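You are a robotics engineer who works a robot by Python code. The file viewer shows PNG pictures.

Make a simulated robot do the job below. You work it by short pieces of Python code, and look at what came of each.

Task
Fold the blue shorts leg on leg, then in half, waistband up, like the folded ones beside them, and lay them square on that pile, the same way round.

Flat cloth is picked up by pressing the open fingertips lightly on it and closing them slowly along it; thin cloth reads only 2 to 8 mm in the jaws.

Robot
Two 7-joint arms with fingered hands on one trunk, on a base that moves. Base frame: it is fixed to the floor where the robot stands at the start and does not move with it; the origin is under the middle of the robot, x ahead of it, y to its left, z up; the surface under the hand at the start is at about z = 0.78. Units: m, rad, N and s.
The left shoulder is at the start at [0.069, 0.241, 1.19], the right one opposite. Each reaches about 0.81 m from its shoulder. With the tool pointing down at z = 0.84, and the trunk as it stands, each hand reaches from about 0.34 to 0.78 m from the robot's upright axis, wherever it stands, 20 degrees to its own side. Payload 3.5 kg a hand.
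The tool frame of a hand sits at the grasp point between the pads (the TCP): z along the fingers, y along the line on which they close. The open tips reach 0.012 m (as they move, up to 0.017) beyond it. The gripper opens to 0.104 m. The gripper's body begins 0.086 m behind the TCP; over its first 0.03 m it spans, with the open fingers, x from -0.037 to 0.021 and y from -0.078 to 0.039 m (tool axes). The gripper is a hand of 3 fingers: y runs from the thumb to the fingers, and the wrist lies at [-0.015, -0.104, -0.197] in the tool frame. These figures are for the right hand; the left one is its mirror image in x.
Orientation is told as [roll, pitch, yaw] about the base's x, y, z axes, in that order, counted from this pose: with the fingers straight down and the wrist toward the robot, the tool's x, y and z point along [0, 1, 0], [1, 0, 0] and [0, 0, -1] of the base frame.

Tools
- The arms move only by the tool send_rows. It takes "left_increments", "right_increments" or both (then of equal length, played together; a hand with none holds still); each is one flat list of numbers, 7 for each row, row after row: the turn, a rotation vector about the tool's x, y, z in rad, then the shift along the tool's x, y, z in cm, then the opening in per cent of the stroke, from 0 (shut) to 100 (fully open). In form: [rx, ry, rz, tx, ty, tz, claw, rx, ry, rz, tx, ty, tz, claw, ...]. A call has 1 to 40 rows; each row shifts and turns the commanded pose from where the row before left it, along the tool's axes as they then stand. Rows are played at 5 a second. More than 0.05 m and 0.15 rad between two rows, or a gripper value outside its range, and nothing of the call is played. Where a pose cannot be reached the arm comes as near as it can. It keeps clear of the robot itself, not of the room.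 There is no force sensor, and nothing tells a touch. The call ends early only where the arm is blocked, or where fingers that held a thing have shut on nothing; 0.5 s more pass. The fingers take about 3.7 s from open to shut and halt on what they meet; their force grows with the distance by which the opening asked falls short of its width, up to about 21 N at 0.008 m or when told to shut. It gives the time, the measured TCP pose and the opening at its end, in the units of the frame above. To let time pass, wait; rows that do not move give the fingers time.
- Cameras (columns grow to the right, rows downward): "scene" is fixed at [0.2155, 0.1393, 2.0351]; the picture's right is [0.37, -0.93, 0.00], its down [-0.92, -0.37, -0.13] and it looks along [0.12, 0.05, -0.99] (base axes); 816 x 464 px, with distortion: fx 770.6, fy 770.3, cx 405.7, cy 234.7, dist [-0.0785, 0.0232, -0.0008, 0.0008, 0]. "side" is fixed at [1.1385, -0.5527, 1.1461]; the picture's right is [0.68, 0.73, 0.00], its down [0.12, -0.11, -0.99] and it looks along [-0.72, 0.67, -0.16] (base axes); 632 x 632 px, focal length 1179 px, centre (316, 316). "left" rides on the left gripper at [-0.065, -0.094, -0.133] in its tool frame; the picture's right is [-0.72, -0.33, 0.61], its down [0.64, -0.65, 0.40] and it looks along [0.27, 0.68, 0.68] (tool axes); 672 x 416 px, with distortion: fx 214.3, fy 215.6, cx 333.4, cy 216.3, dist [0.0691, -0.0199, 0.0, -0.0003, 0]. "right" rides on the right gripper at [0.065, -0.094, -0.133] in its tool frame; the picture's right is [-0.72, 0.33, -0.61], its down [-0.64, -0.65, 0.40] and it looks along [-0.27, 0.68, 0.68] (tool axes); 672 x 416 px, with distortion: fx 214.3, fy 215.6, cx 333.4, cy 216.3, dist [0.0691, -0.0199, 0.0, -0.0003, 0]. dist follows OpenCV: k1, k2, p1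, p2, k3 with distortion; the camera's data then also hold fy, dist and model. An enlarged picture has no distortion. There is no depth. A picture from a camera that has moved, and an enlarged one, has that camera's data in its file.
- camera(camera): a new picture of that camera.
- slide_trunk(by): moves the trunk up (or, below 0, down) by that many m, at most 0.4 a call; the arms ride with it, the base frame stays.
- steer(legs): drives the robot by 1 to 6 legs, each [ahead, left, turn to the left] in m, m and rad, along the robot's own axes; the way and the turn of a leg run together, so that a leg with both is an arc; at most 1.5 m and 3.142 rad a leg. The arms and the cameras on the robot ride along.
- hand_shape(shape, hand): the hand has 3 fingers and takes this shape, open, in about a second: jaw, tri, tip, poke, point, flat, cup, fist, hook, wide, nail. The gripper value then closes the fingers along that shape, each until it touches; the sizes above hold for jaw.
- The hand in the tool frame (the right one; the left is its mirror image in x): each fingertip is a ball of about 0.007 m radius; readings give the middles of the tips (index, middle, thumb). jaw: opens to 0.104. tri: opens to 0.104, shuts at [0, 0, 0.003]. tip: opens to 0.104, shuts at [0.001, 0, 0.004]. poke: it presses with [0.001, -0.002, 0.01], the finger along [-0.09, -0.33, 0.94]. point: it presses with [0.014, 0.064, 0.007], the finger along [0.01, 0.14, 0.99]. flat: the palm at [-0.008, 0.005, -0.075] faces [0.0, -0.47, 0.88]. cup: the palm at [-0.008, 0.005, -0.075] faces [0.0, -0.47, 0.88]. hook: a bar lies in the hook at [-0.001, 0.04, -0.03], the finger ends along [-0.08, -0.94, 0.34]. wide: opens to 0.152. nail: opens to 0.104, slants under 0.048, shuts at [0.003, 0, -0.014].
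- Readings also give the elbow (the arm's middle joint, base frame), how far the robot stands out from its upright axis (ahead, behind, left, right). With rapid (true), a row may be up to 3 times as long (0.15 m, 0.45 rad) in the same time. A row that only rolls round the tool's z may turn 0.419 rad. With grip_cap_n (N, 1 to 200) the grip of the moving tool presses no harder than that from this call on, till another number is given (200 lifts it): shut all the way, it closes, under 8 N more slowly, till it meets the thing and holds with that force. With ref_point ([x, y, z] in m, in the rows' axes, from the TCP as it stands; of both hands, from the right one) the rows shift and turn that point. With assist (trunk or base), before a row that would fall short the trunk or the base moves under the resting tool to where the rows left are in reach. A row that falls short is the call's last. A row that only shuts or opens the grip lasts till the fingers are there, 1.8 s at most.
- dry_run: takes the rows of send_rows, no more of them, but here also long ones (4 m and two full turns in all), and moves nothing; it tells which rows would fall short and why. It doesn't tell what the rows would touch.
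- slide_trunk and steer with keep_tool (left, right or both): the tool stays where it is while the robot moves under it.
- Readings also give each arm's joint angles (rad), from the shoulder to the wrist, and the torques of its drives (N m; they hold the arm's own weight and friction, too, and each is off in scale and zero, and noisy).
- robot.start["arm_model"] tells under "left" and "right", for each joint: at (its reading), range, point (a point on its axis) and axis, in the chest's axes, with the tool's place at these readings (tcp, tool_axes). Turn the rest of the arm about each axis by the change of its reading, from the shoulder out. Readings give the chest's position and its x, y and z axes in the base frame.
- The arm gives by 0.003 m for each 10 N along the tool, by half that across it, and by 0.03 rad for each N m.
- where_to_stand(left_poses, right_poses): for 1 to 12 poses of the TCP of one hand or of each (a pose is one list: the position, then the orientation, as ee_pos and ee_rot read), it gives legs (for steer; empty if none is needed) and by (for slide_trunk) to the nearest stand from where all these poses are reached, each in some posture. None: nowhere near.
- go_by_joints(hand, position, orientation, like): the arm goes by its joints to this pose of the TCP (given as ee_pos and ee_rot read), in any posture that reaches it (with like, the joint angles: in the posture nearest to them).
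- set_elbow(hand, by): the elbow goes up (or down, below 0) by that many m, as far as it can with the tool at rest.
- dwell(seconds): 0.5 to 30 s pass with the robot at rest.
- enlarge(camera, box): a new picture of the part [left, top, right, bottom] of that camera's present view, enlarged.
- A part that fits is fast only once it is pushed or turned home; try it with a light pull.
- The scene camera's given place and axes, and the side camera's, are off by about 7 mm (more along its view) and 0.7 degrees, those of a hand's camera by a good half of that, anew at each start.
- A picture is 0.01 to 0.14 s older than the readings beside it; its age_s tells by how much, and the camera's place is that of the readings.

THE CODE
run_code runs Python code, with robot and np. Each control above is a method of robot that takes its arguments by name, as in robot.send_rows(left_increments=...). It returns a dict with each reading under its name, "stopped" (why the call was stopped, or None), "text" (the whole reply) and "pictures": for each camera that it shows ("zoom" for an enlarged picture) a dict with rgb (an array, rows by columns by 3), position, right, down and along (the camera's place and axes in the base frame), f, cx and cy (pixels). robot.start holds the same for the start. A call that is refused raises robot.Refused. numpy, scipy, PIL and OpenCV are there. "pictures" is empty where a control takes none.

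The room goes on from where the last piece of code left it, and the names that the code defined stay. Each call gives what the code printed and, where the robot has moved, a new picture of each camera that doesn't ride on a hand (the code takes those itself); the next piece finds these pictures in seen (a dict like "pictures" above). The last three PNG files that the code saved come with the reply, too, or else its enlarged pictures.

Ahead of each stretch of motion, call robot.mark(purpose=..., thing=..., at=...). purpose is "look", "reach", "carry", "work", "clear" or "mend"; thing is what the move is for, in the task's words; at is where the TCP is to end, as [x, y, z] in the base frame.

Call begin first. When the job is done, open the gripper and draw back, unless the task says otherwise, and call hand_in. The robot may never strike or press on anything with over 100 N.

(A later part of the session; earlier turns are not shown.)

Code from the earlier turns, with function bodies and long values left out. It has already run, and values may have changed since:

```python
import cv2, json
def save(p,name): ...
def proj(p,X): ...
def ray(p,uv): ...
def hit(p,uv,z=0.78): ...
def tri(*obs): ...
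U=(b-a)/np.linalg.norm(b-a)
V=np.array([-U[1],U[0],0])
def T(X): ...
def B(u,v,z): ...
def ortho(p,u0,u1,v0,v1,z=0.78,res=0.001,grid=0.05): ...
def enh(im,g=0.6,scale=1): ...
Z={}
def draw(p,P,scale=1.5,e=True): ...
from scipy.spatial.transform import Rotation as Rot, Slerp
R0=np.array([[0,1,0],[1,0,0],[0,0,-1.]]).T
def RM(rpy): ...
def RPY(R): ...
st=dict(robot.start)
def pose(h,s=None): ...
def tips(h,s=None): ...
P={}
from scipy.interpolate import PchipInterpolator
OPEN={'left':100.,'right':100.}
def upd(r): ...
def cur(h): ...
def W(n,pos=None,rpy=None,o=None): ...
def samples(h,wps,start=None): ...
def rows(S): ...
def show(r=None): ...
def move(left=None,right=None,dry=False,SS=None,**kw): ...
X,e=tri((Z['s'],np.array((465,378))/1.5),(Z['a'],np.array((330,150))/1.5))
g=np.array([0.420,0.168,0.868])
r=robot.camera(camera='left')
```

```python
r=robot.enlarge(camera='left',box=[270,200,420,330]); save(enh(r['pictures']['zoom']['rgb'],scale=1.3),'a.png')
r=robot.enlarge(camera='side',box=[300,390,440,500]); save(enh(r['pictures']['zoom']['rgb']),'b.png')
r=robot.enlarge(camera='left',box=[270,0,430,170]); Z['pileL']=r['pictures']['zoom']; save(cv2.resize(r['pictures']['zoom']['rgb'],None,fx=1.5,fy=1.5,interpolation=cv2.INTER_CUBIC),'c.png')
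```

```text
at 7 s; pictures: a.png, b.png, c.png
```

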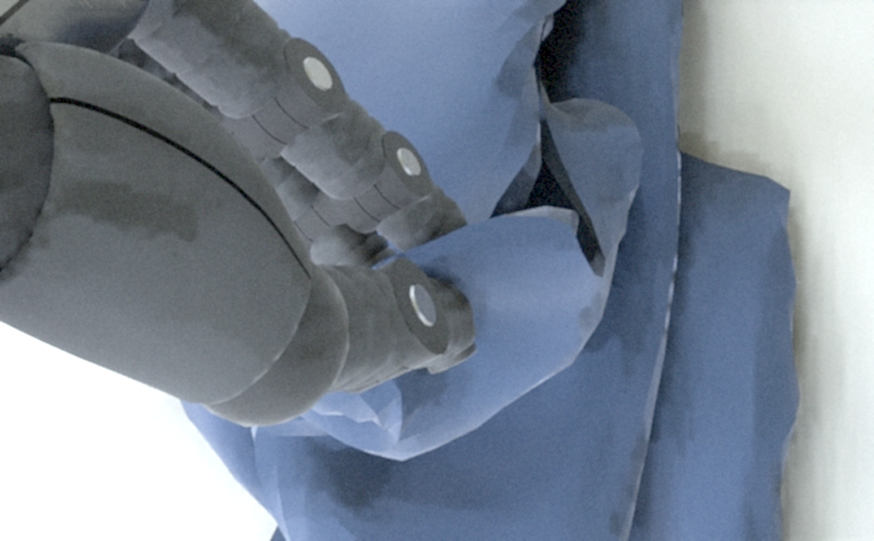

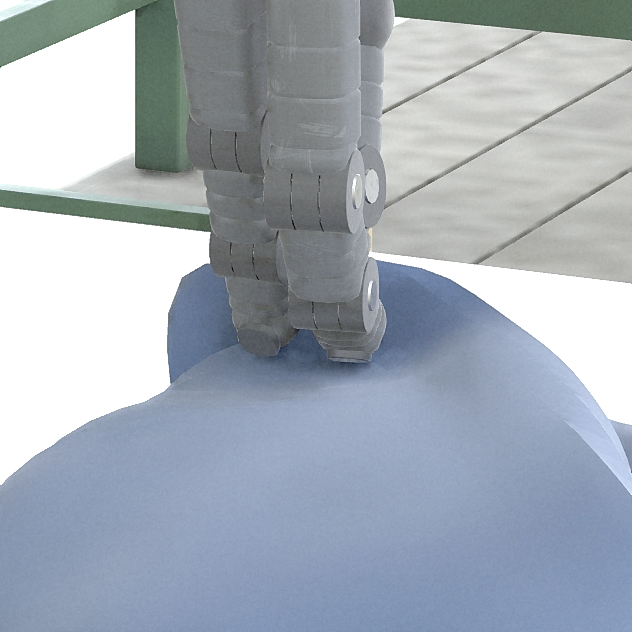

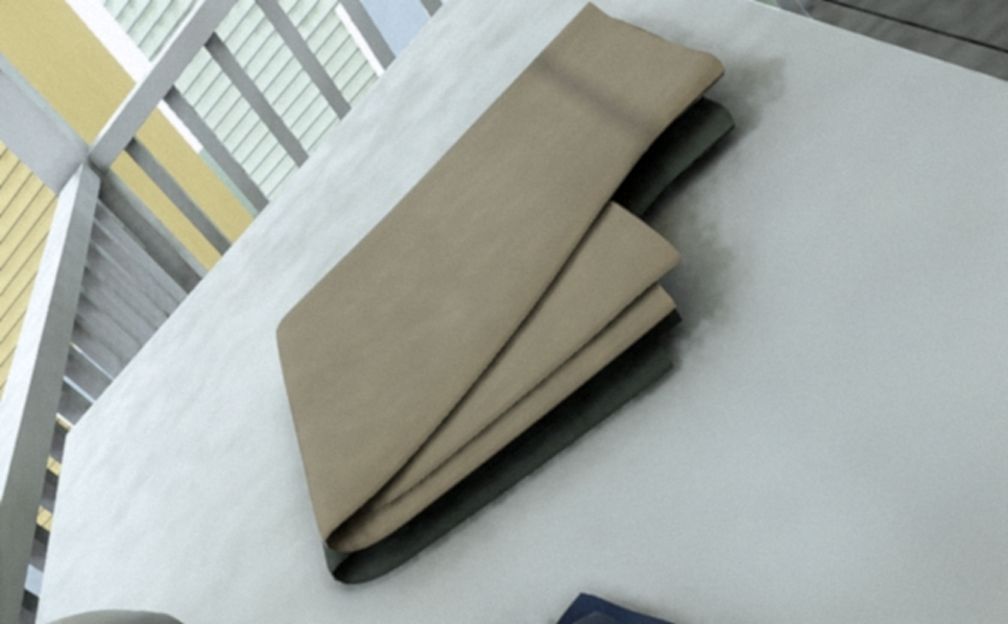

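```python
e=B(-0.03,0.48,1.20)
robot.mark(purpose='work',thing='blue shorts',at=e.tolist())
r=move(left=[W(15,e)])
r=robot.camera(camera='left'); save(r['pictures']['left'],'a.png')
r=robot.camera(camera='right'); save(r['pictures']['right'],'b.png')
```

```text
left T [-0.0311  0.4795  1.2001] rpy [ -0.2   0.2 -59.9] open 0.0 elb [-0.32  0.43  1.19] q [ 1.6   0.84 -0.65  1.87  1.77 -1.75  0.03]
right T [0.2043 0.4264 1.1367] rpy [0. 0. 0.] open 0.1036 elb [0.43 0.2  1.28] q [ 2.01  0.37 -1.41  1.91  1.28 -1.71  1.5 ]
t 10.6 stopped None chest [0.0501, 0.0001, 1.1925]
at 11 s; pictures: scene, side, a.png, b.png
```

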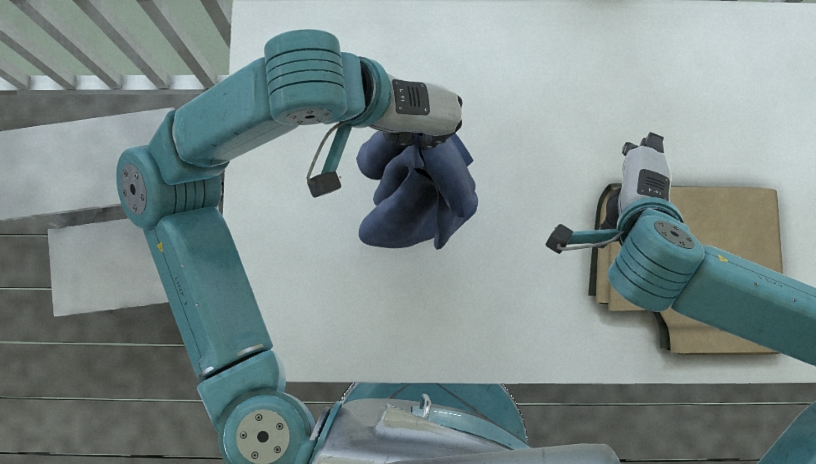

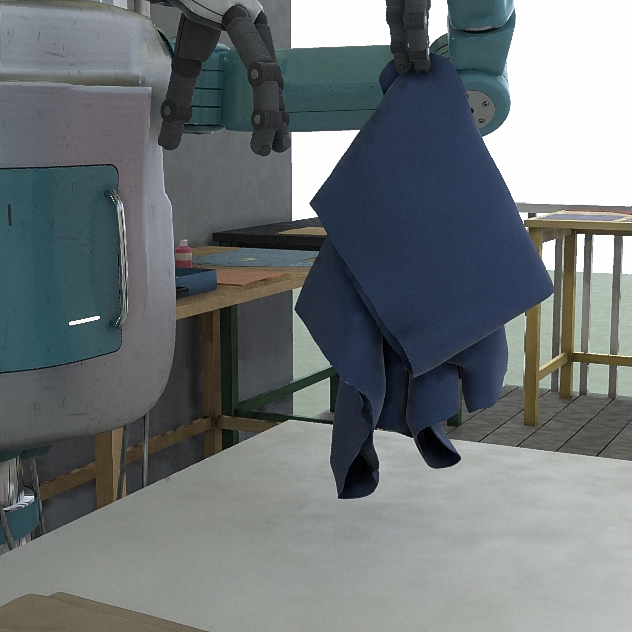

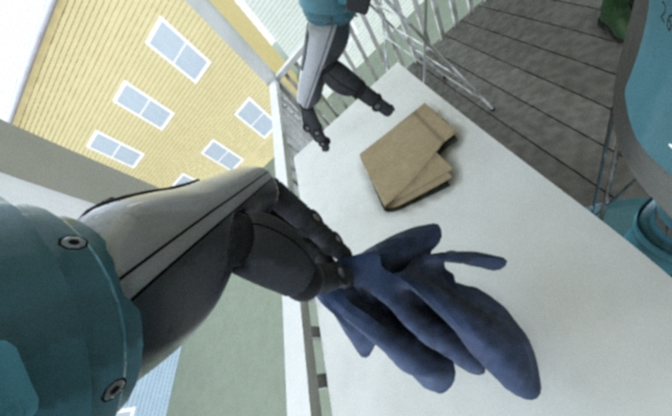

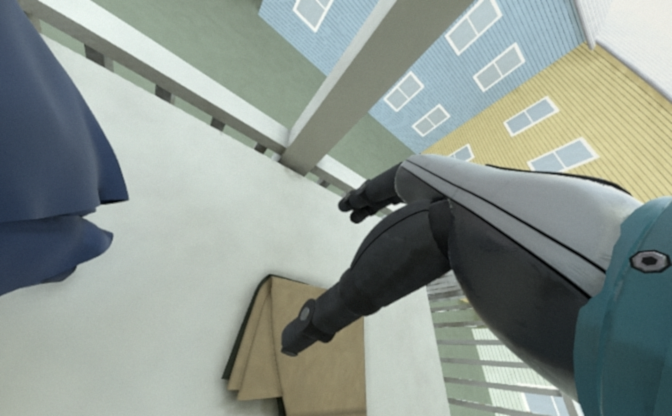

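```python
r=robot.enlarge(camera='side',box=[280,30,570,320]); Z['s1']=r['pictures']['zoom']; save(enh(Z['s1']['rgb'],scale=1.6),'a.png')
r=robot.enlarge(camera='side',box=[280,240,560,520]); Z['s2']=r['pictures']['zoom']; save(enh(Z['s2']['rgb'],scale=1.6),'b.png')
r=robot.enlarge(camera='scene',box=[330,115,510,260]); Z['c1']=r['pictures']['zoom']; save(enh(Z['c1']['rgb'],scale=1.8),'c.png')
```

```text
at 16 s; pictures: a.png, b.png, c.png
```

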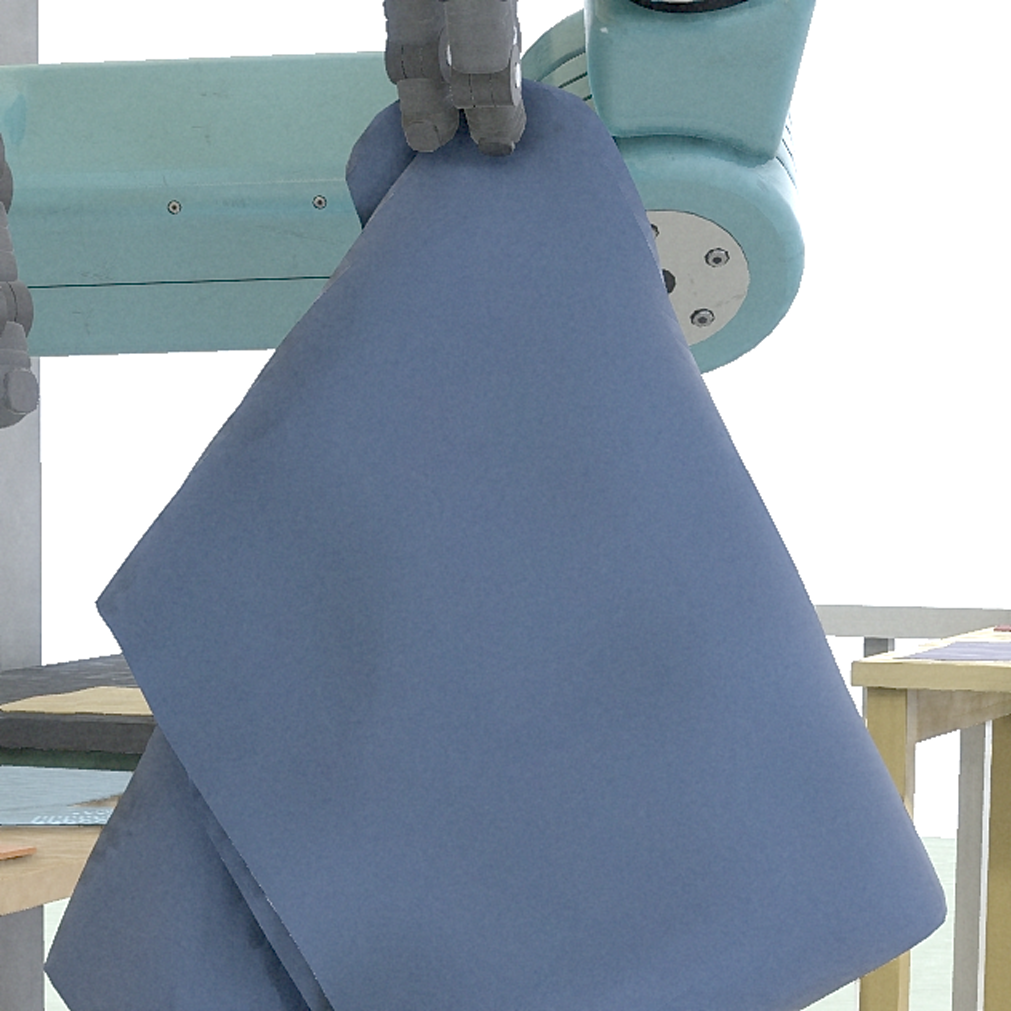

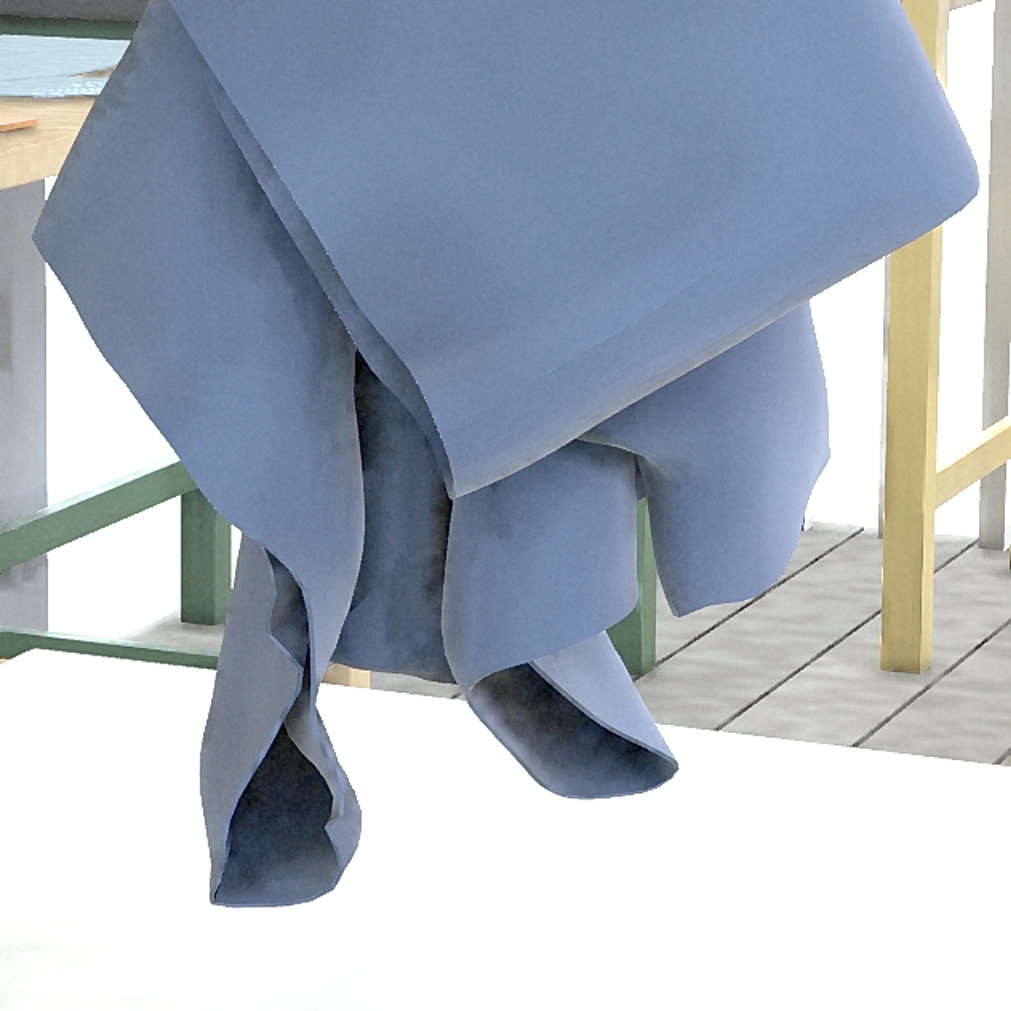

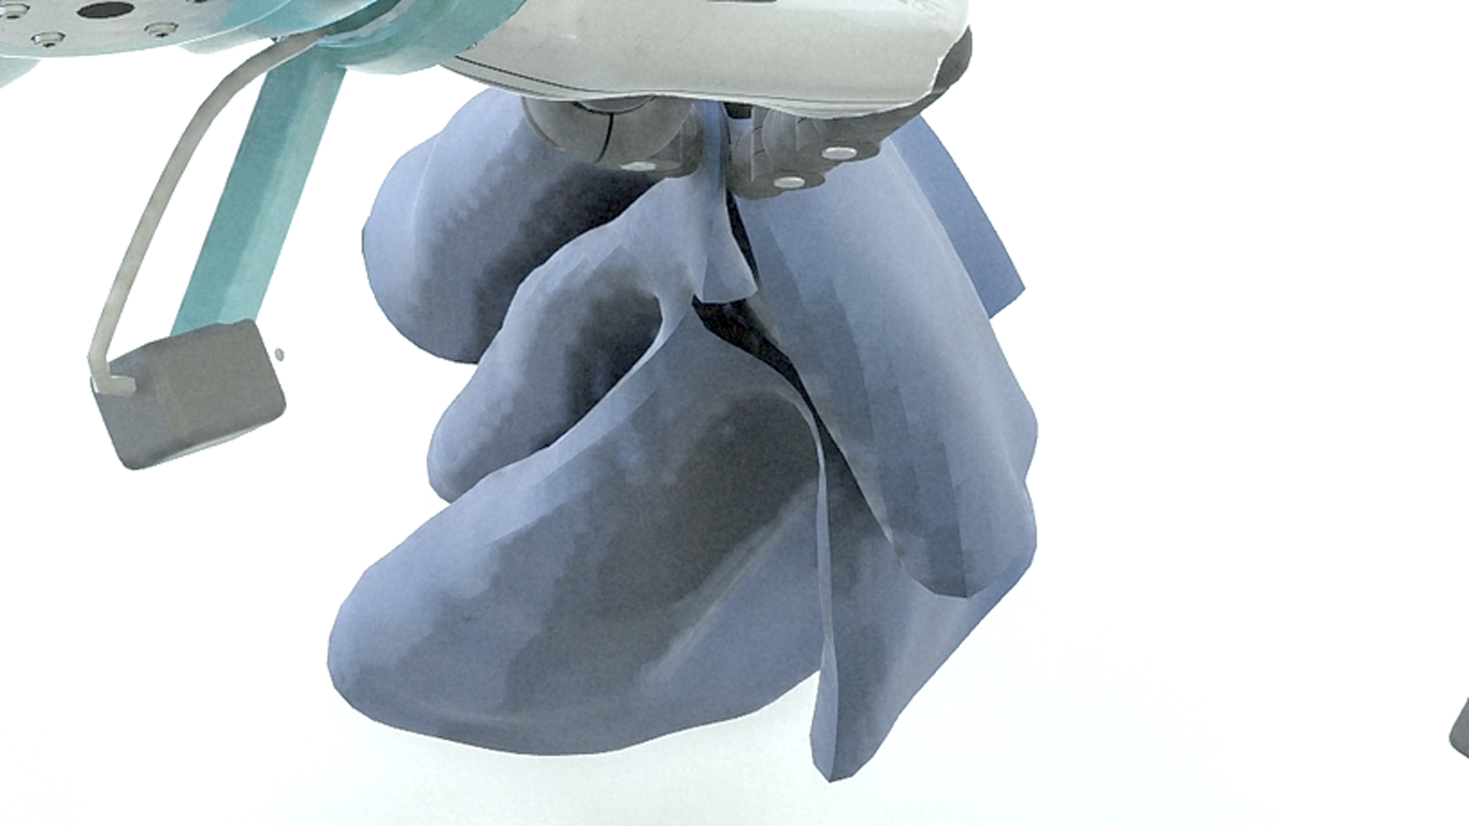

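```python
r=robot.enlarge(camera='left',box=[300,200,560,416]); Z['l1']=r['pictures']['zoom']; save(enh(Z['l1']['rgb'],scale=2),'a.png')
r=robot.enlarge(camera='right',box=[0,60,220,330]); Z['r1']=r['pictures']['zoom']; save(enh(Z['r1']['rgb'],scale=1.8),'b.png')
r=robot.enlarge(camera='left',box=[345,90,475,220]); Z['pileL2']=r['pictures']['zoom']; save(cv2.resize(Z['pileL2']['rgb'],None,fx=1.8,fy=1.8,interpolation=cv2.INTER_CUBIC),'c.png')
```

```text
at 18 s; pictures: a.png, b.png, c.png
```

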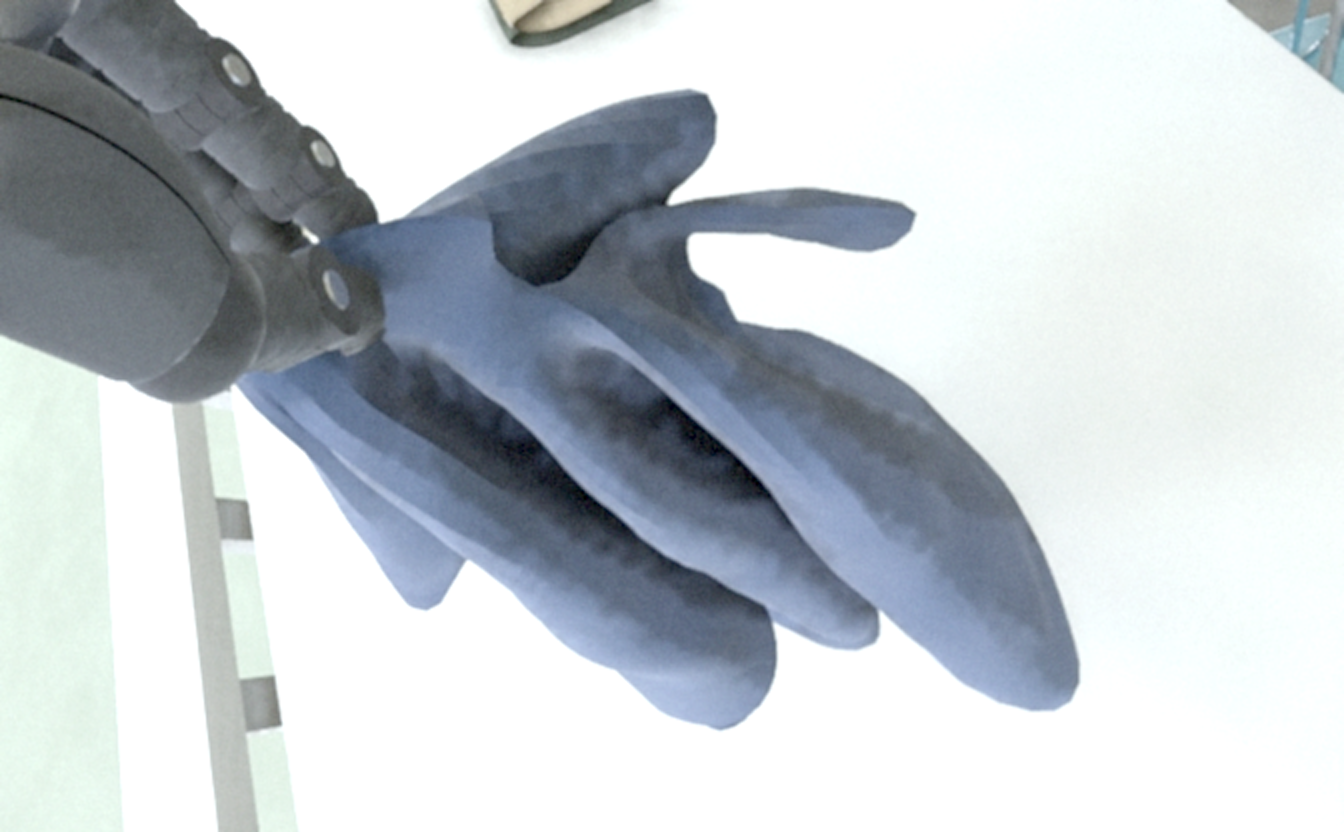

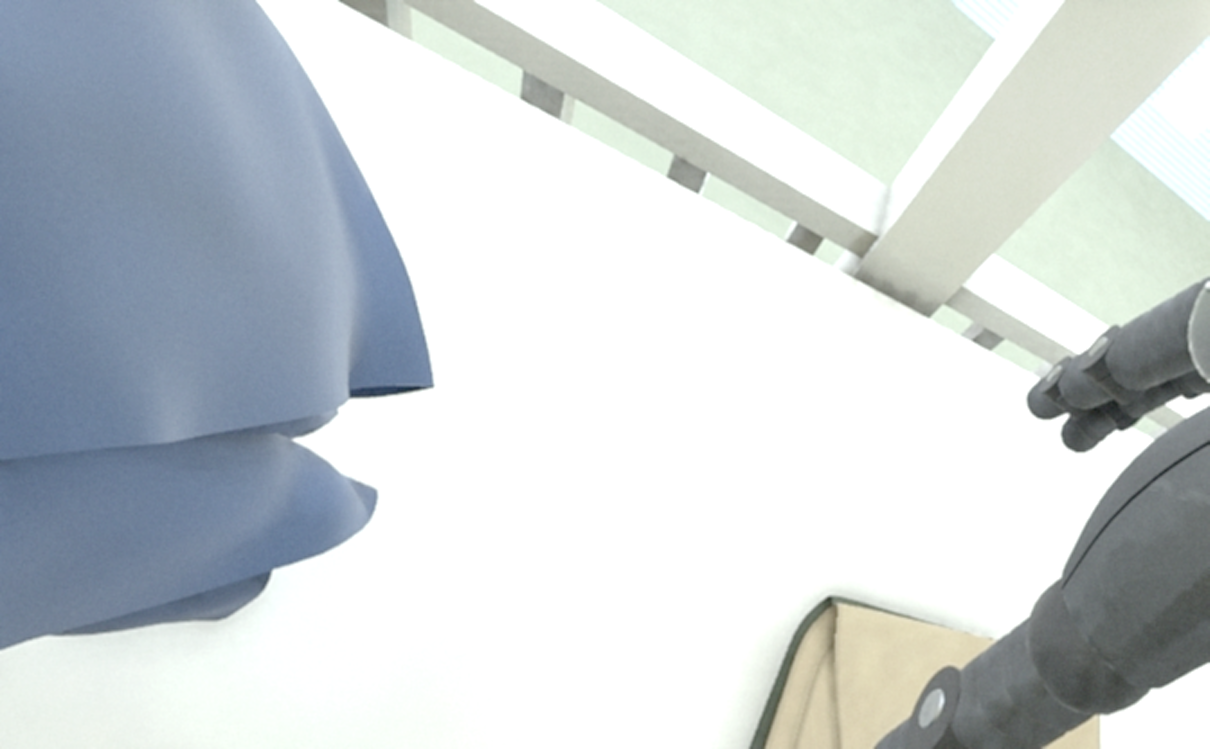

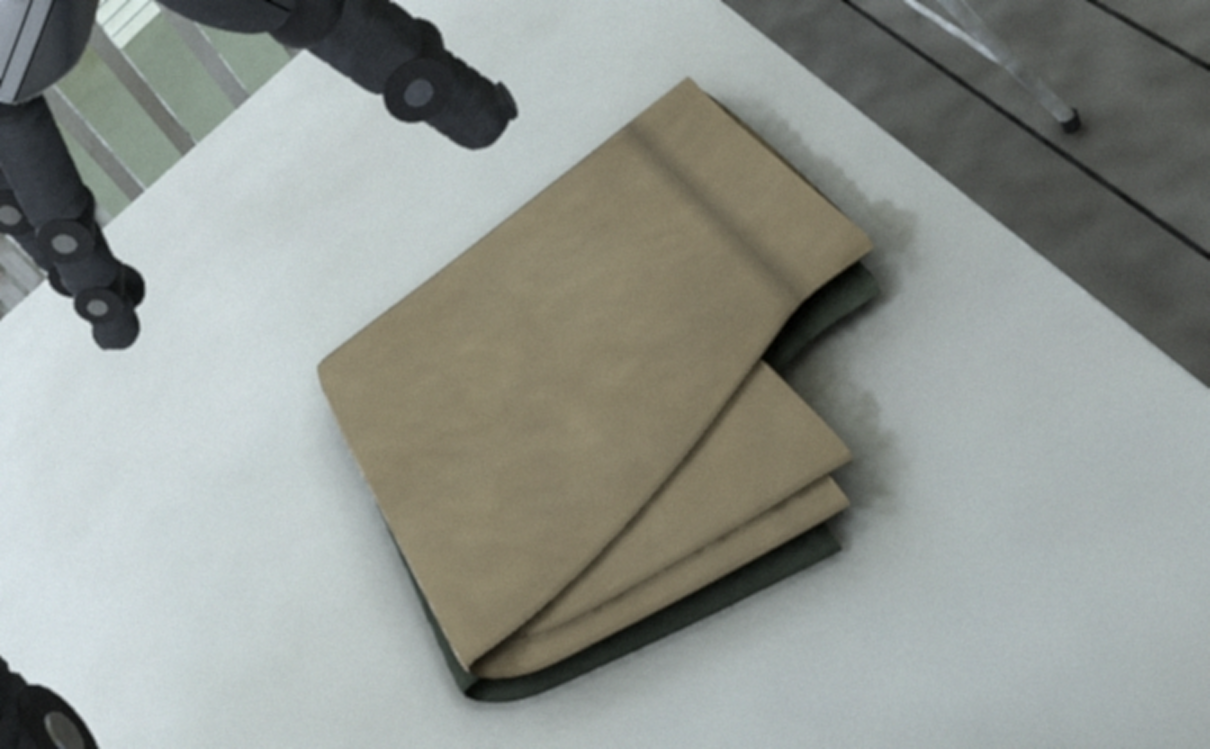

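```python
def tr(*obs):
    X,e=tri(*[(Z[k],np.array(uv)/s) for k,uv,s in obs]); print('T',T(X).round(3),'base',X.round(3),np.round(e,4)); return X
Q={}
Q['A']=tr(('c1',(1025,288),1.8),('r1',(432,385),1.8))
Q['inner1']=tr(('c1',(965,595),1.8),('s1',(97,603),1.6),('l1',(705,95),2))
Q['inner2']=tr(('c1',(833,780),1.8),('s1',(46,968),1.6),('l1',(914,215),2))
Q['B']=tr(('s1',(946,915),1.6),('l1',(425,607),2))
Q['C']=tr(('s2',(678,615),1.6),('r1',(432,385),1.8))
Q['D']=tr(('s2',(678,615),1.6),('c1',(1025,288),1.8))
Q['E']=tr(('s2',(678,768),1.6),('r1',(377,493),1.8))
save(draw(Z['s2'],Q,1.6),'a.png');save(draw(Z['r1'],Q,1.8),'b.png');save(draw(Z['c1'],Q,1.8),'c.png')
```

```text
T [0.043 0.496 0.971] base [0.477 0.143 0.971] [0.0035 0.0035]
T [0.017 0.405 1.081] base [0.383 0.133 1.081] [0.0062 0.0031 0.0034]
T [-0.01   0.375  0.984] base [0.345 0.147 0.984] [0.0069 0.0051 0.002 ]
T [-0.069  0.598  1.003] base [0.531 0.284 1.003] [0.0039 0.0039]
T [0.024 0.544 0.907] base [0.515 0.178 0.907] [0.0154 0.0154]
T [0.037 0.534 0.912] base [0.51  0.162 0.912] [0.0281 0.0281]
T [0.011 0.521 0.86 ] base [0.488 0.181 0.86 ] [0.0349 0.0349]
at 18 s; pictures: a.png, b.png, c.png
```

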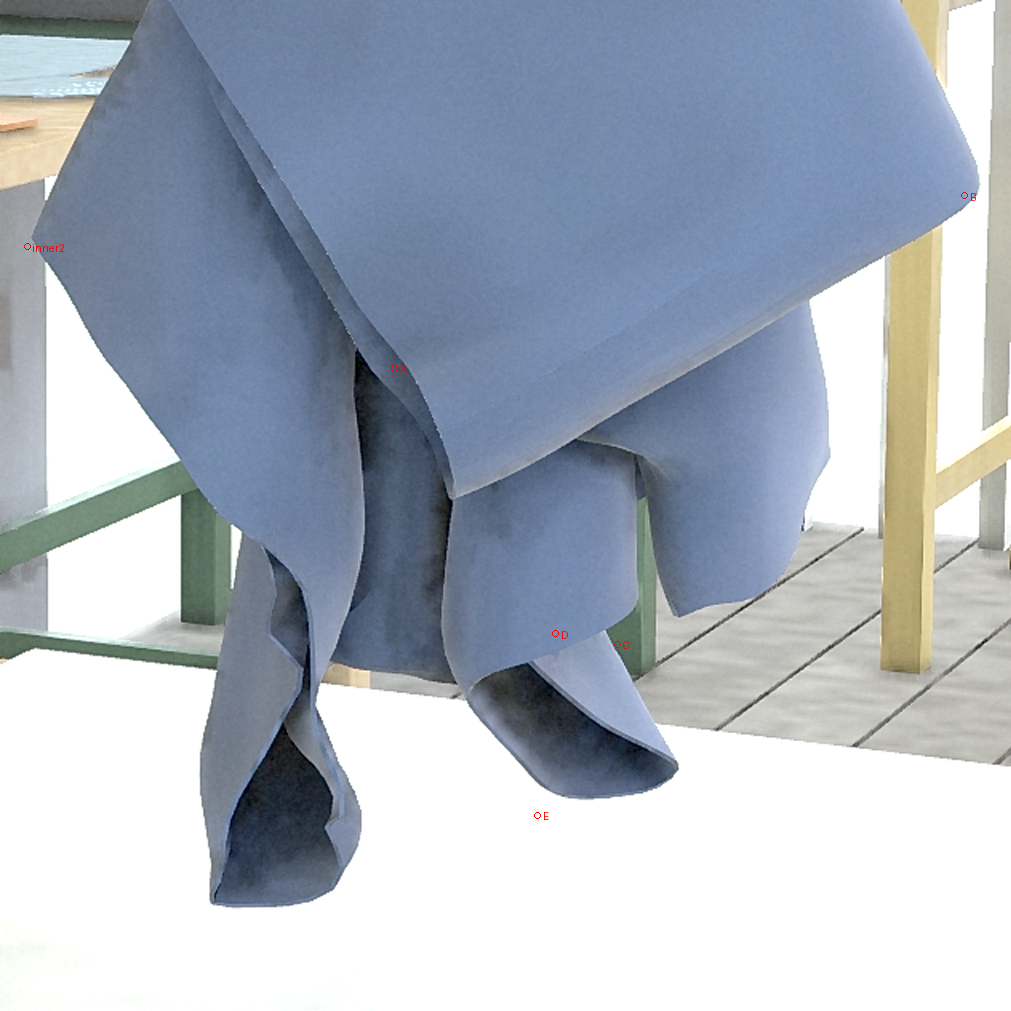

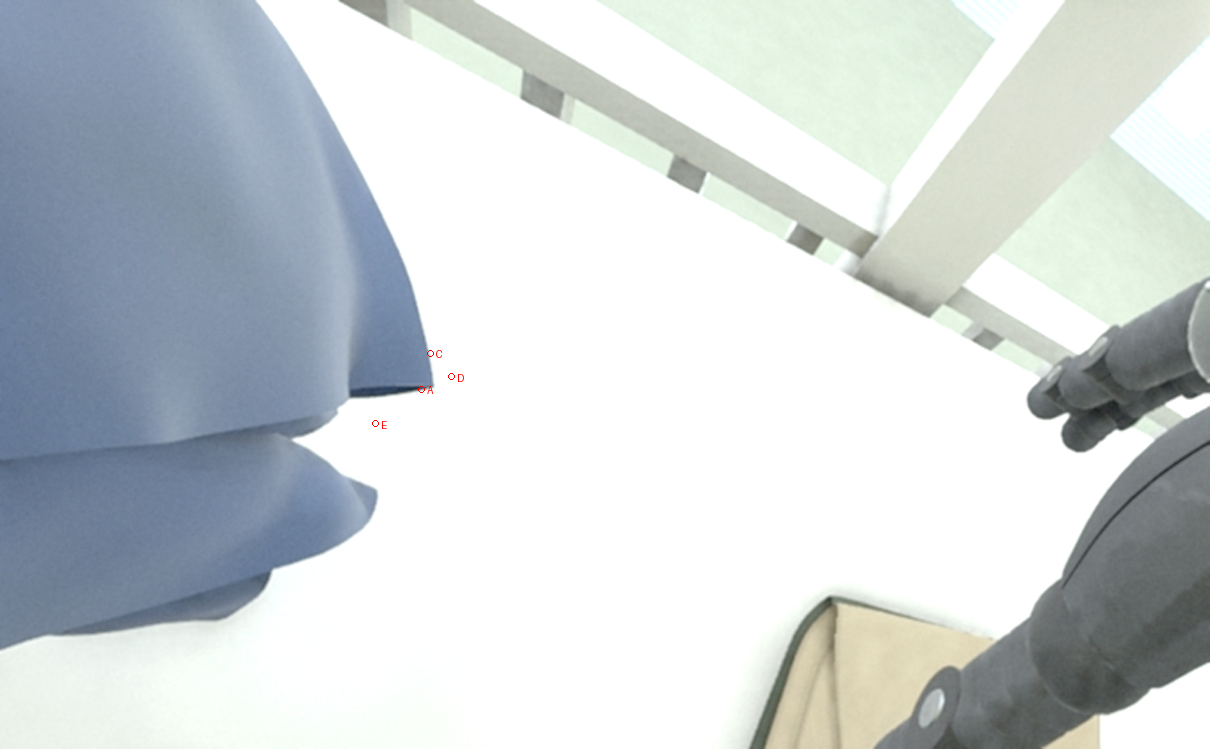

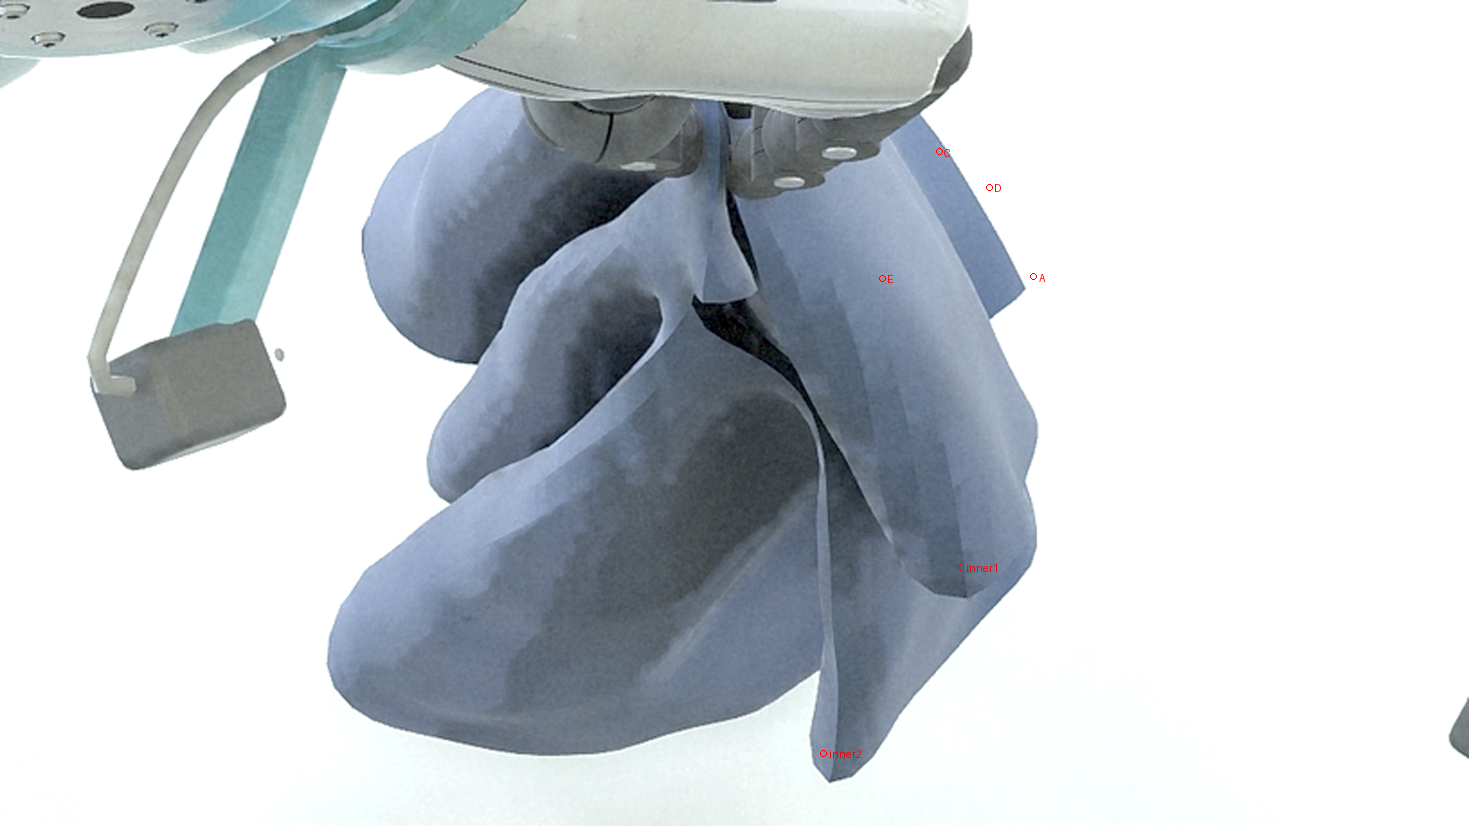

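```python
e=B(-0.03,0.48,1.27)
for yaw in [-150,-180,-210,40,90,120]:
    print('yaw',yaw); 
    n=int(abs(yaw+60)/6)+2
    SS={'left':samples('left',[W(n,e,[0,0,yaw])])}
    x=rows(SS['left']); r=robot.dry_run(left_increments=x.ravel().tolist()); print(r['text'][:500])
print(r.keys())
```

```text
yaw -150
left hand would fall short: row 15 (row 15: joint 5, 6 at its end (1 is at the shoulder); short by 0.003 m and 0.07 rad; the last pose is in reach with the trunk moved by 0.05 m; with assist the robot looks for a place from which the rows are in reach)
left fingertips at the last pose, as now bent (base frame): [[0.431, 0.209, 1.267], [0.439, 0.195, 1.266], [0.449, 0.21, 1.266]]
yaw -180
left hand would fall short: row 15, 16, 17, 18, 19 (row 15: joint 5, 6 at its end (1 is at the shoulder); short by 0.004 m and 0.105 rad; the last pose is in reach with the trunk moved by 0.1 m; with assist the robot looks for a place from which the rows are in reach)
left fingertips at the last pose, as now bent (base frame): [[0.434, 0.211, 1.267], [0.434, 0.195, 1.266], [0.45, 0.203, 1.266]]
yaw -210
left hand would fall short: row 16, 17, 18, 19, 20, 21, 22, 23, 24 (row 16: joint 5, 6 at its end (1 is at the shoulder); short by 0.004 m and 0.122 rad; the last pose is in reach with the trunk moved by 0.1 m; with assist the robot looks for a place from which the rows are in reach)
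left fingertips at the last pose, as now bent (base frame): [[0.437, 0.211, 1.267], [0.429, 0.197, 1.266], [0.447, 0.196, 1.266]]
yaw 40
every row is in reach
left fingertips at the last pose, as now bent (base frame): [[0.44, 0.201, 1.267], [0.429, 0.213, 1.266], [0.422, 0.197, 1.266]]
yaw 90
every row is in reach
left fingertips at the last pose, as now bent (base frame): [[0.441, 0.206, 1.267], [0.425, 0.206, 1.266], [0.433, 0.19, 1.266]]
yaw 120
every row is in reach
left fingertips at the last pose, as now bent (base frame): [[0.439, 0.209, 1.267], [0.425, 0.201, 1.266], [0.44, 0.191, 1.266]]
dict_keys(['stopped', 'text', 'every row is in reach', 'left fingertips at the last pose, as now bent (base frame)', 'pictures'])
at 18 s; pictures: scene, side
```

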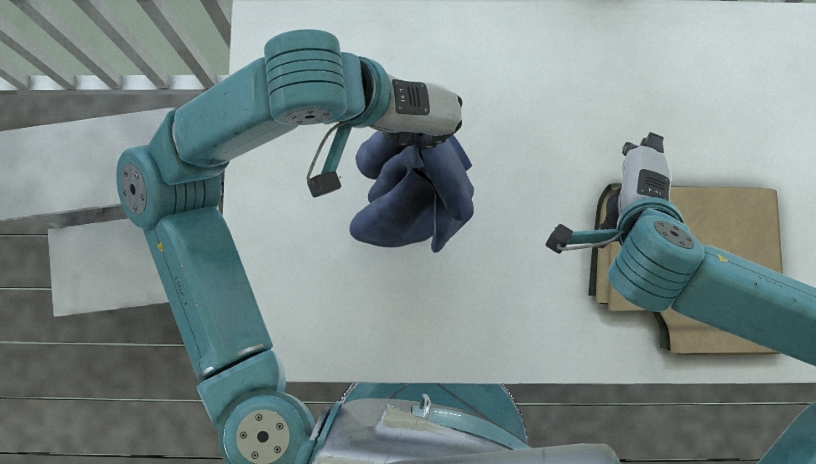

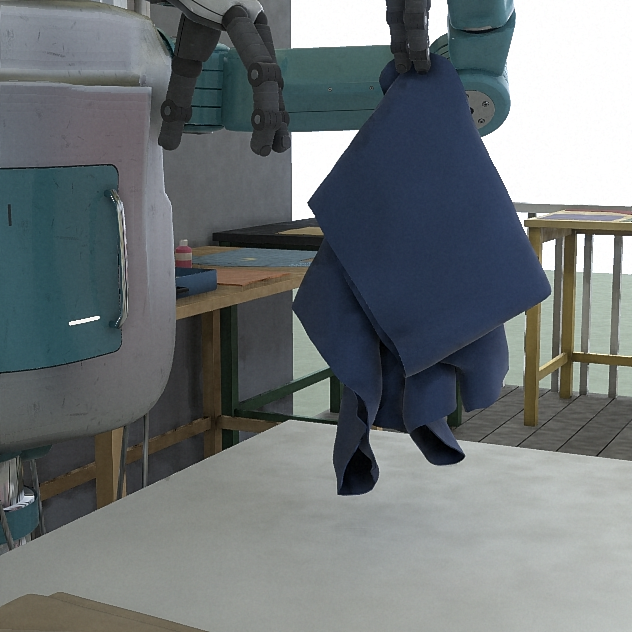

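```python
RT=np.stack([U,V,[0,0,1.]],1)   # table -> base
def OR(z,y):
    z=np.array(z,float);z/=np.linalg.norm(z);y=np.array(y,float);y-=z*(y@z);y/=np.linalg.norm(y)
    return RT@np.stack([np.cross(y,z),y,z],1)
def DOWN(az,tilt=0,side=0):
    # az: table azimuth of the tool's y (deg; 90 = away from robot); tilt: tips lean toward +y; side: tips lean toward +x
    a=np.radians(az);R=OR([0,0,-1],[np.cos(a),np.sin(a),0])
    return R@Rot.from_euler('x',-tilt,degrees=True).as_matrix()@Rot.from_euler('y',side,degrees=True).as_matrix()
def W(n,pos=None,R=None,o=None):
    return (n,None if pos is None else B(*pos),R,o)
def cur(h):
    p,R=pose(h);return np.r_[p,Rot.from_matrix(R).as_quat(),OPEN[h]]
def samples(h,wps,start=None):
    k=[0];P=[cur(h) if start is None else np.array(start,float)]
    for n,pos,R,o in wps:
        q=P[-1].copy()
        if pos is not None:q[:3]=pos
        if R is not None:
            a=Rot.from_matrix(R).as_quat(); q[3:7]=a if a@q[3:7]>=0 else -a
        if o is not None:q[7]=o
        k.append(k[-1]+n);P.append(q)
    k=np.array(k,float);P=np.array(P)
    f=PchipInterpolator(np.r_[-1,k,k[-1]+1],np.vstack([P[0],P,P[-1]]))
    t=np.arange(0,k[-1]+1);S=f(t);S[:,7]=np.interp(t,k,P[:,7]);S[:,3:7]/=np.linalg.norm(S[:,3:7],axis=1)[:,None]
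    return S
def rows(S):
    out=[]
    for a,b in zip(S[:-1],S[1:]):
        Ra,Rb=Rot.from_quat(a[3:7]).as_matrix(),Rot.from_quat(b[3:7]).as_matrix()
        out.append(np.r_[Rot.from_matrix(Ra.T@Rb).as_rotvec(),Ra.T@(b[:3]-a[:3])*100,np.clip(b[7],0,100)])
    return np.array(out)
def show(r=None):
    for h in['left','right']:
        p,R=pose(h);Rt=RT.T@R
        print(h,'T',T(p).round(4),'y',Rt[:,1].round(2),'z',Rt[:,2].round(2),'open',st[h+'_opening'],'elb',T(st[h+'_elbow']).round(2),'q',np.round(st[h+'_joint angles'],2))
    print('t',st['time'],'stopped',st.get('stopped'),'chest',st['chest position'])
print((RT.T@pose('left')[1]).round(2))
Rg=OR([-0.6,0.8,-0.15],[-0.8,-0.6,0])
L=[W(20,(-0.03,0.55,1.29),DOWN(105))]
Rr=[W(10,(0.22,0.40,1.08),DOWN(130,0,-35)),W(10,(0.17,0.36,0.99),Rg)]
print((RT.T@Rg).round(2),(RT.T@DOWN(130,0,-35)).round(2))
r=move(left=L,right=Rr,dry=True)
```

```text
[[-0.15  0.99 -0.  ]
 [ 0.99  0.15 -0.  ]
 [-0.   -0.   -1.  ]]
[[ 0.09 -0.8  -0.59]
 [-0.12 -0.6   0.79]
 [-0.99 -0.   -0.15]] [[-0.63 -0.64  0.44]
 [-0.53  0.77  0.37]
 [-0.57 -0.   -0.82]]
left rows 20 max step 0.85 0.134
right rows 20 max step 1.5 0.238
every row is in reach
left fingertips at the last pose, as now bent (base frame): [[0.504, 0.226, 1.287], [0.495, 0.239, 1.286], [0.487, 0.223, 1.286]]
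right fingertips at the last pose, as now bent (base frame): [[0.349, 0.007, 0.984], [0.35, 0.01, 1.0], [0.449, -0.055, 0.99]]
at 18 s; pictures: scene, side
```

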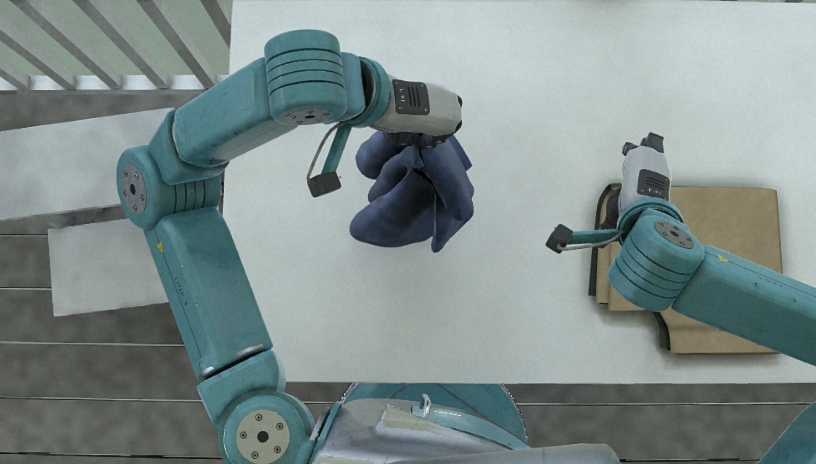

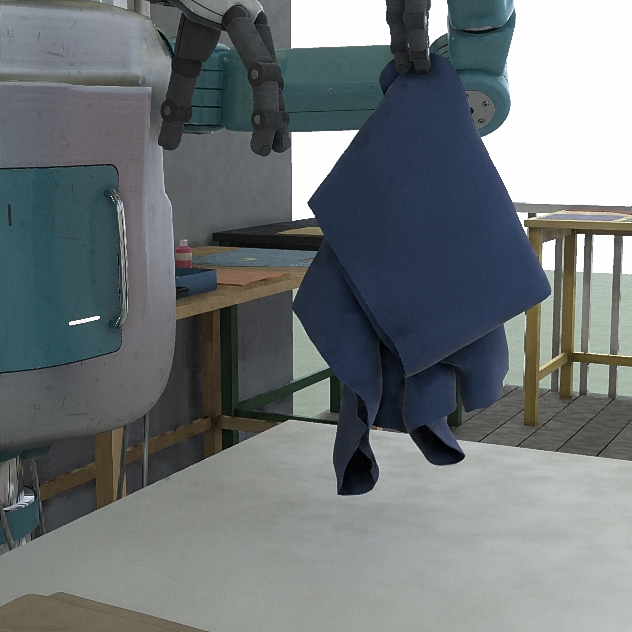

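```python
L=[W(24,(-0.03,0.55,1.29),DOWN(113))]
Rr=[W(24,(0.17,0.37,1.00),Rg)]
robot.mark(purpose='reach',thing='waistband corner of the blue shorts',at=B(0.17,0.37,1.0).tolist())
r=move(left=L,right=Rr)
import time
def cams(*names,scale=1.5):
    for n,f in zip(names,'abc'):
        r=robot.camera(camera=n); Z[n]=r['pictures'][n]; save(enh(Z[n]['rgb'],g=0.8,scale=scale),f+'.png')
cams('right','left')
```

```text
right rows 24 max step 0.95 0.202
Traceback (most recent call last):
  File "code16", line 5, in <module>
    r=move(left=L,right=Rr)
  File "code7", line 51, in move
    r=robot.send_rows(**{h+'_increments':x[i:i+40].ravel().tolist() for h,x in RR.items()},**kw); upd(r)
Refused: row 9 steps farther than a row can; nothing moved
at 18 s; pictures: scene, side
```

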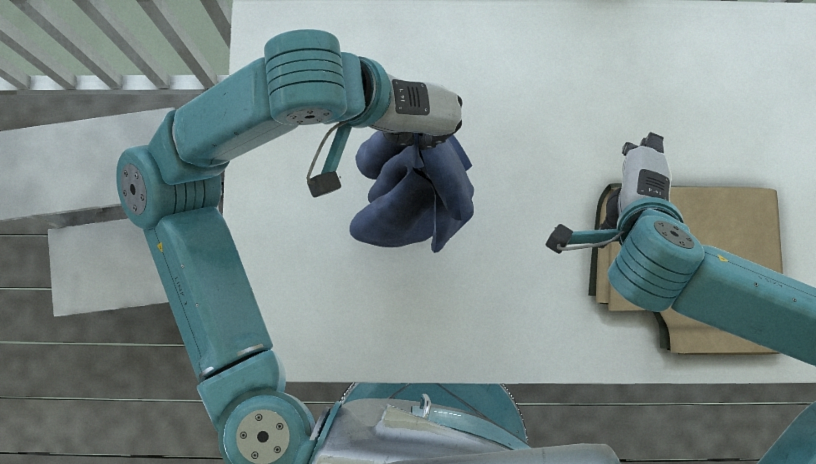

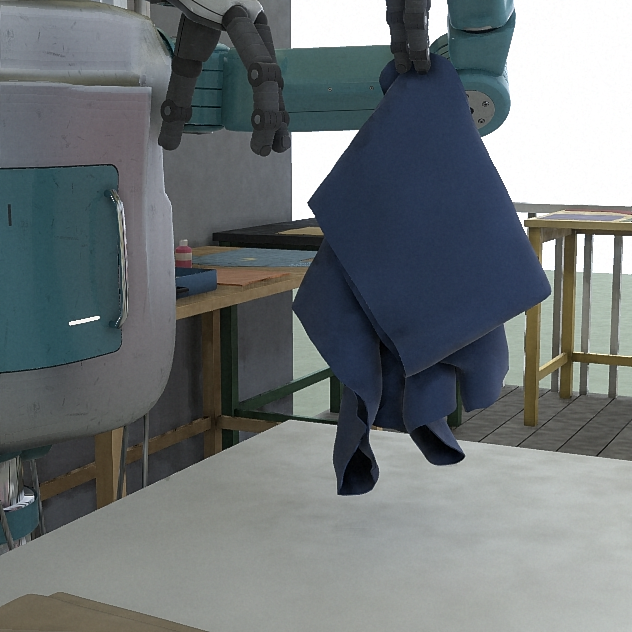

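```python
def path(h,wps,start=None):
    k=[0];P=[cur(h) if start is None else np.array(start,float)]
    for n,pos,R,o in wps:
        q=P[-1].copy()
        if pos is not None:q[:3]=pos
        if R is not None:
            a=Rot.from_matrix(R).as_quat(); q[3:7]=a if a@q[3:7]>=0 else -a
        if o is not None:q[7]=o
        k.append(k[-1]+n);P.append(q)
    k=np.array(k,float);P=np.array(P)
    f=PchipInterpolator(np.r_[-1,k,k[-1]+1],np.vstack([P[0],P,P[-1]]))
    def g(t):
        t=np.clip(t,0,k[-1]);S=f(t);S[:,7]=np.interp(t,k,P[:,7]);S[:,3:7]/=np.linalg.norm(S[:,3:7],axis=1)[:,None];return S
    return g,k[-1]
def plan(left=None,right=None,vmax=0.045,wmax=0.14,start=None):
    G={h:path(h,w,None if start is None else start[h]) for h,w in(('left',left),('right',right)) if w is not None}
    N=max(n for g,n in G.values());t=np.linspace(0,N,int(N*20)+1);c=np.diff(t)
    for g,n in G.values():
        S=g(t);c=np.maximum(c,np.linalg.norm(np.diff(S[:,:3],axis=0),axis=1)/vmax)
        c=np.maximum(c,2*np.linalg.norm(np.diff(S[:,3:7],axis=0),axis=1)/wmax)
    C=np.r_[0,np.cumsum(c)];m=int(np.ceil(C[-1]-1e-6));tt=np.interp(np.linspace(0,C[-1],m+1),C,t)
    return {h:g(tt) for h,(g,n) in G.items()}
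def move(left=None,right=None,dry=False,SS=None,vmax=0.045,wmax=0.14,**kw):
    if SS is None: SS=plan(left,right,vmax,wmax)
    n=max(len(s) for s in SS.values())
    SS={h:np.vstack([s]+[s[-1:]]*(n-len(s))) for h,s in SS.items()}
    RR={h:rows(s) for h,s in SS.items()}
    if dry:
        print('rows',n-1)
        if n-1>40:
            idx=np.unique(np.linspace(0,n-1,41).round().astype(int)); RR={h:rows(s[idx]) for h,s in SS.items()}
        r=robot.dry_run(**{h+'_increments':x.ravel().tolist() for h,x in RR.items()}); print('\n'.join(l for l in r['text'].split('\n') if 'fingertips' not in l)); return r
    for i in range(0,n-1,40):
        r=robot.send_rows(**{h+'_increments':x[i:i+40].ravel().tolist() for h,x in RR.items()},**kw); upd(r)
        for h,x in RR.items(): OPEN[h]=x[i:i+40][-1,6]
        if r['stopped']: print(r['text']); break
    show(); return r
def cams(*names,scale=1.5):
    for n,f in zip(names,'abc'):
        r=robot.camera(camera=n); Z[n]=r['pictures'][n]; save(enh(Z[n]['rgb'],g=0.8,scale=scale),f+'.png')
L=[W(24,(-0.03,0.55,1.29),DOWN(113))]
Rr=[W(22,(0.17,0.37,1.00),Rg)]
r=move(left=L,right=Rr,dry=True)
if 'every row is in reach' in r['text']:
    robot.mark(purpose='reach',thing='waistband corner of the blue shorts',at=B(0.17,0.37,1.0).tolist())
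    r=move(left=L,right=Rr)
    cams('right','left')
```

```text
rows 28
right hand would fall short: row 12, 13, 14, 15 (row 12: joint 4 at its end (1 is at the shoulder); short by 0.008 m and 0.14 rad; another posture of the arm reaches the last pose; with assist the robot looks for a place from which the rows are in reach)
at 18 s; pictures: scene, side
```

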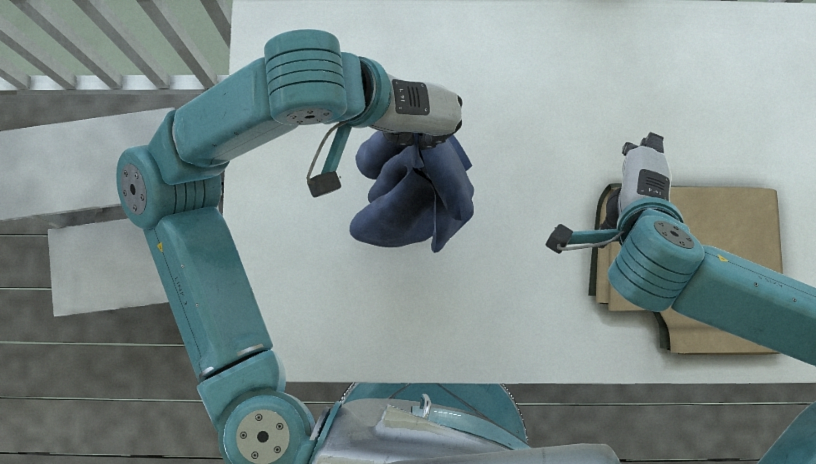

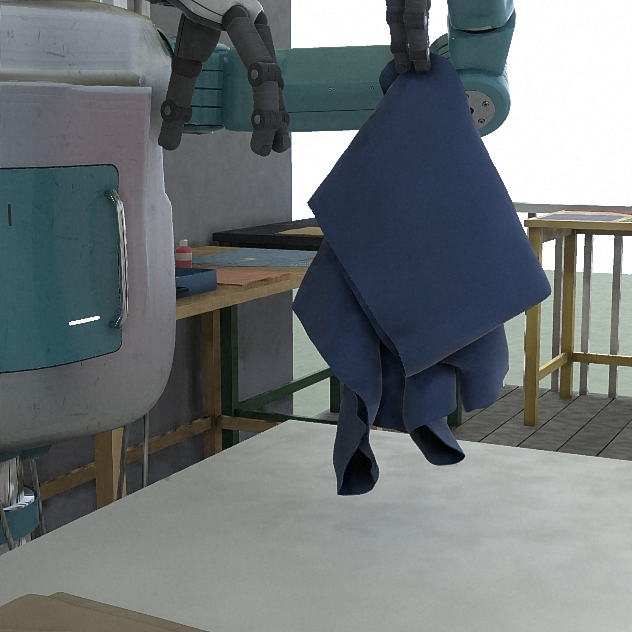

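```python
Rr=[W(10,(0.22,0.44,1.08),DOWN(135,0,-25)),W(12,(0.18,0.38,1.00),Rg)]
r=move(left=L,right=Rr,dry=True)
if 'every row is in reach' in r['text']:
    robot.mark(purpose='reach',thing='waistband corner of the blue shorts',at=B(0.18,0.38,1.0).tolist())
    r=move(left=L,right=Rr)
    cams('right','left')
```

```text
rows 27
every row is in reach
left T [-0.0303  0.5505  1.2902] y [-0.39  0.92  0.  ] z [ 0.01  0.   -1.  ] open 0.0 elb [-0.26  0.37  1.4 ] q [ 2.59  0.55 -1.83  1.52  1.63 -1.88  1.55]
right T [0.1798 0.3798 0.9996] y [-0.8 -0.6  0. ] z [-0.59  0.79 -0.15] open 0.1036 elb [0.52 0.11 1.2 ] q [ 1.86  0.81 -2.3   1.98  0.54  0.67 -0.79]
t 23.5 stopped None chest [0.0501, 0.0001, 1.1924]
at 24 s; pictures: scene, side, a.png, b.png
```

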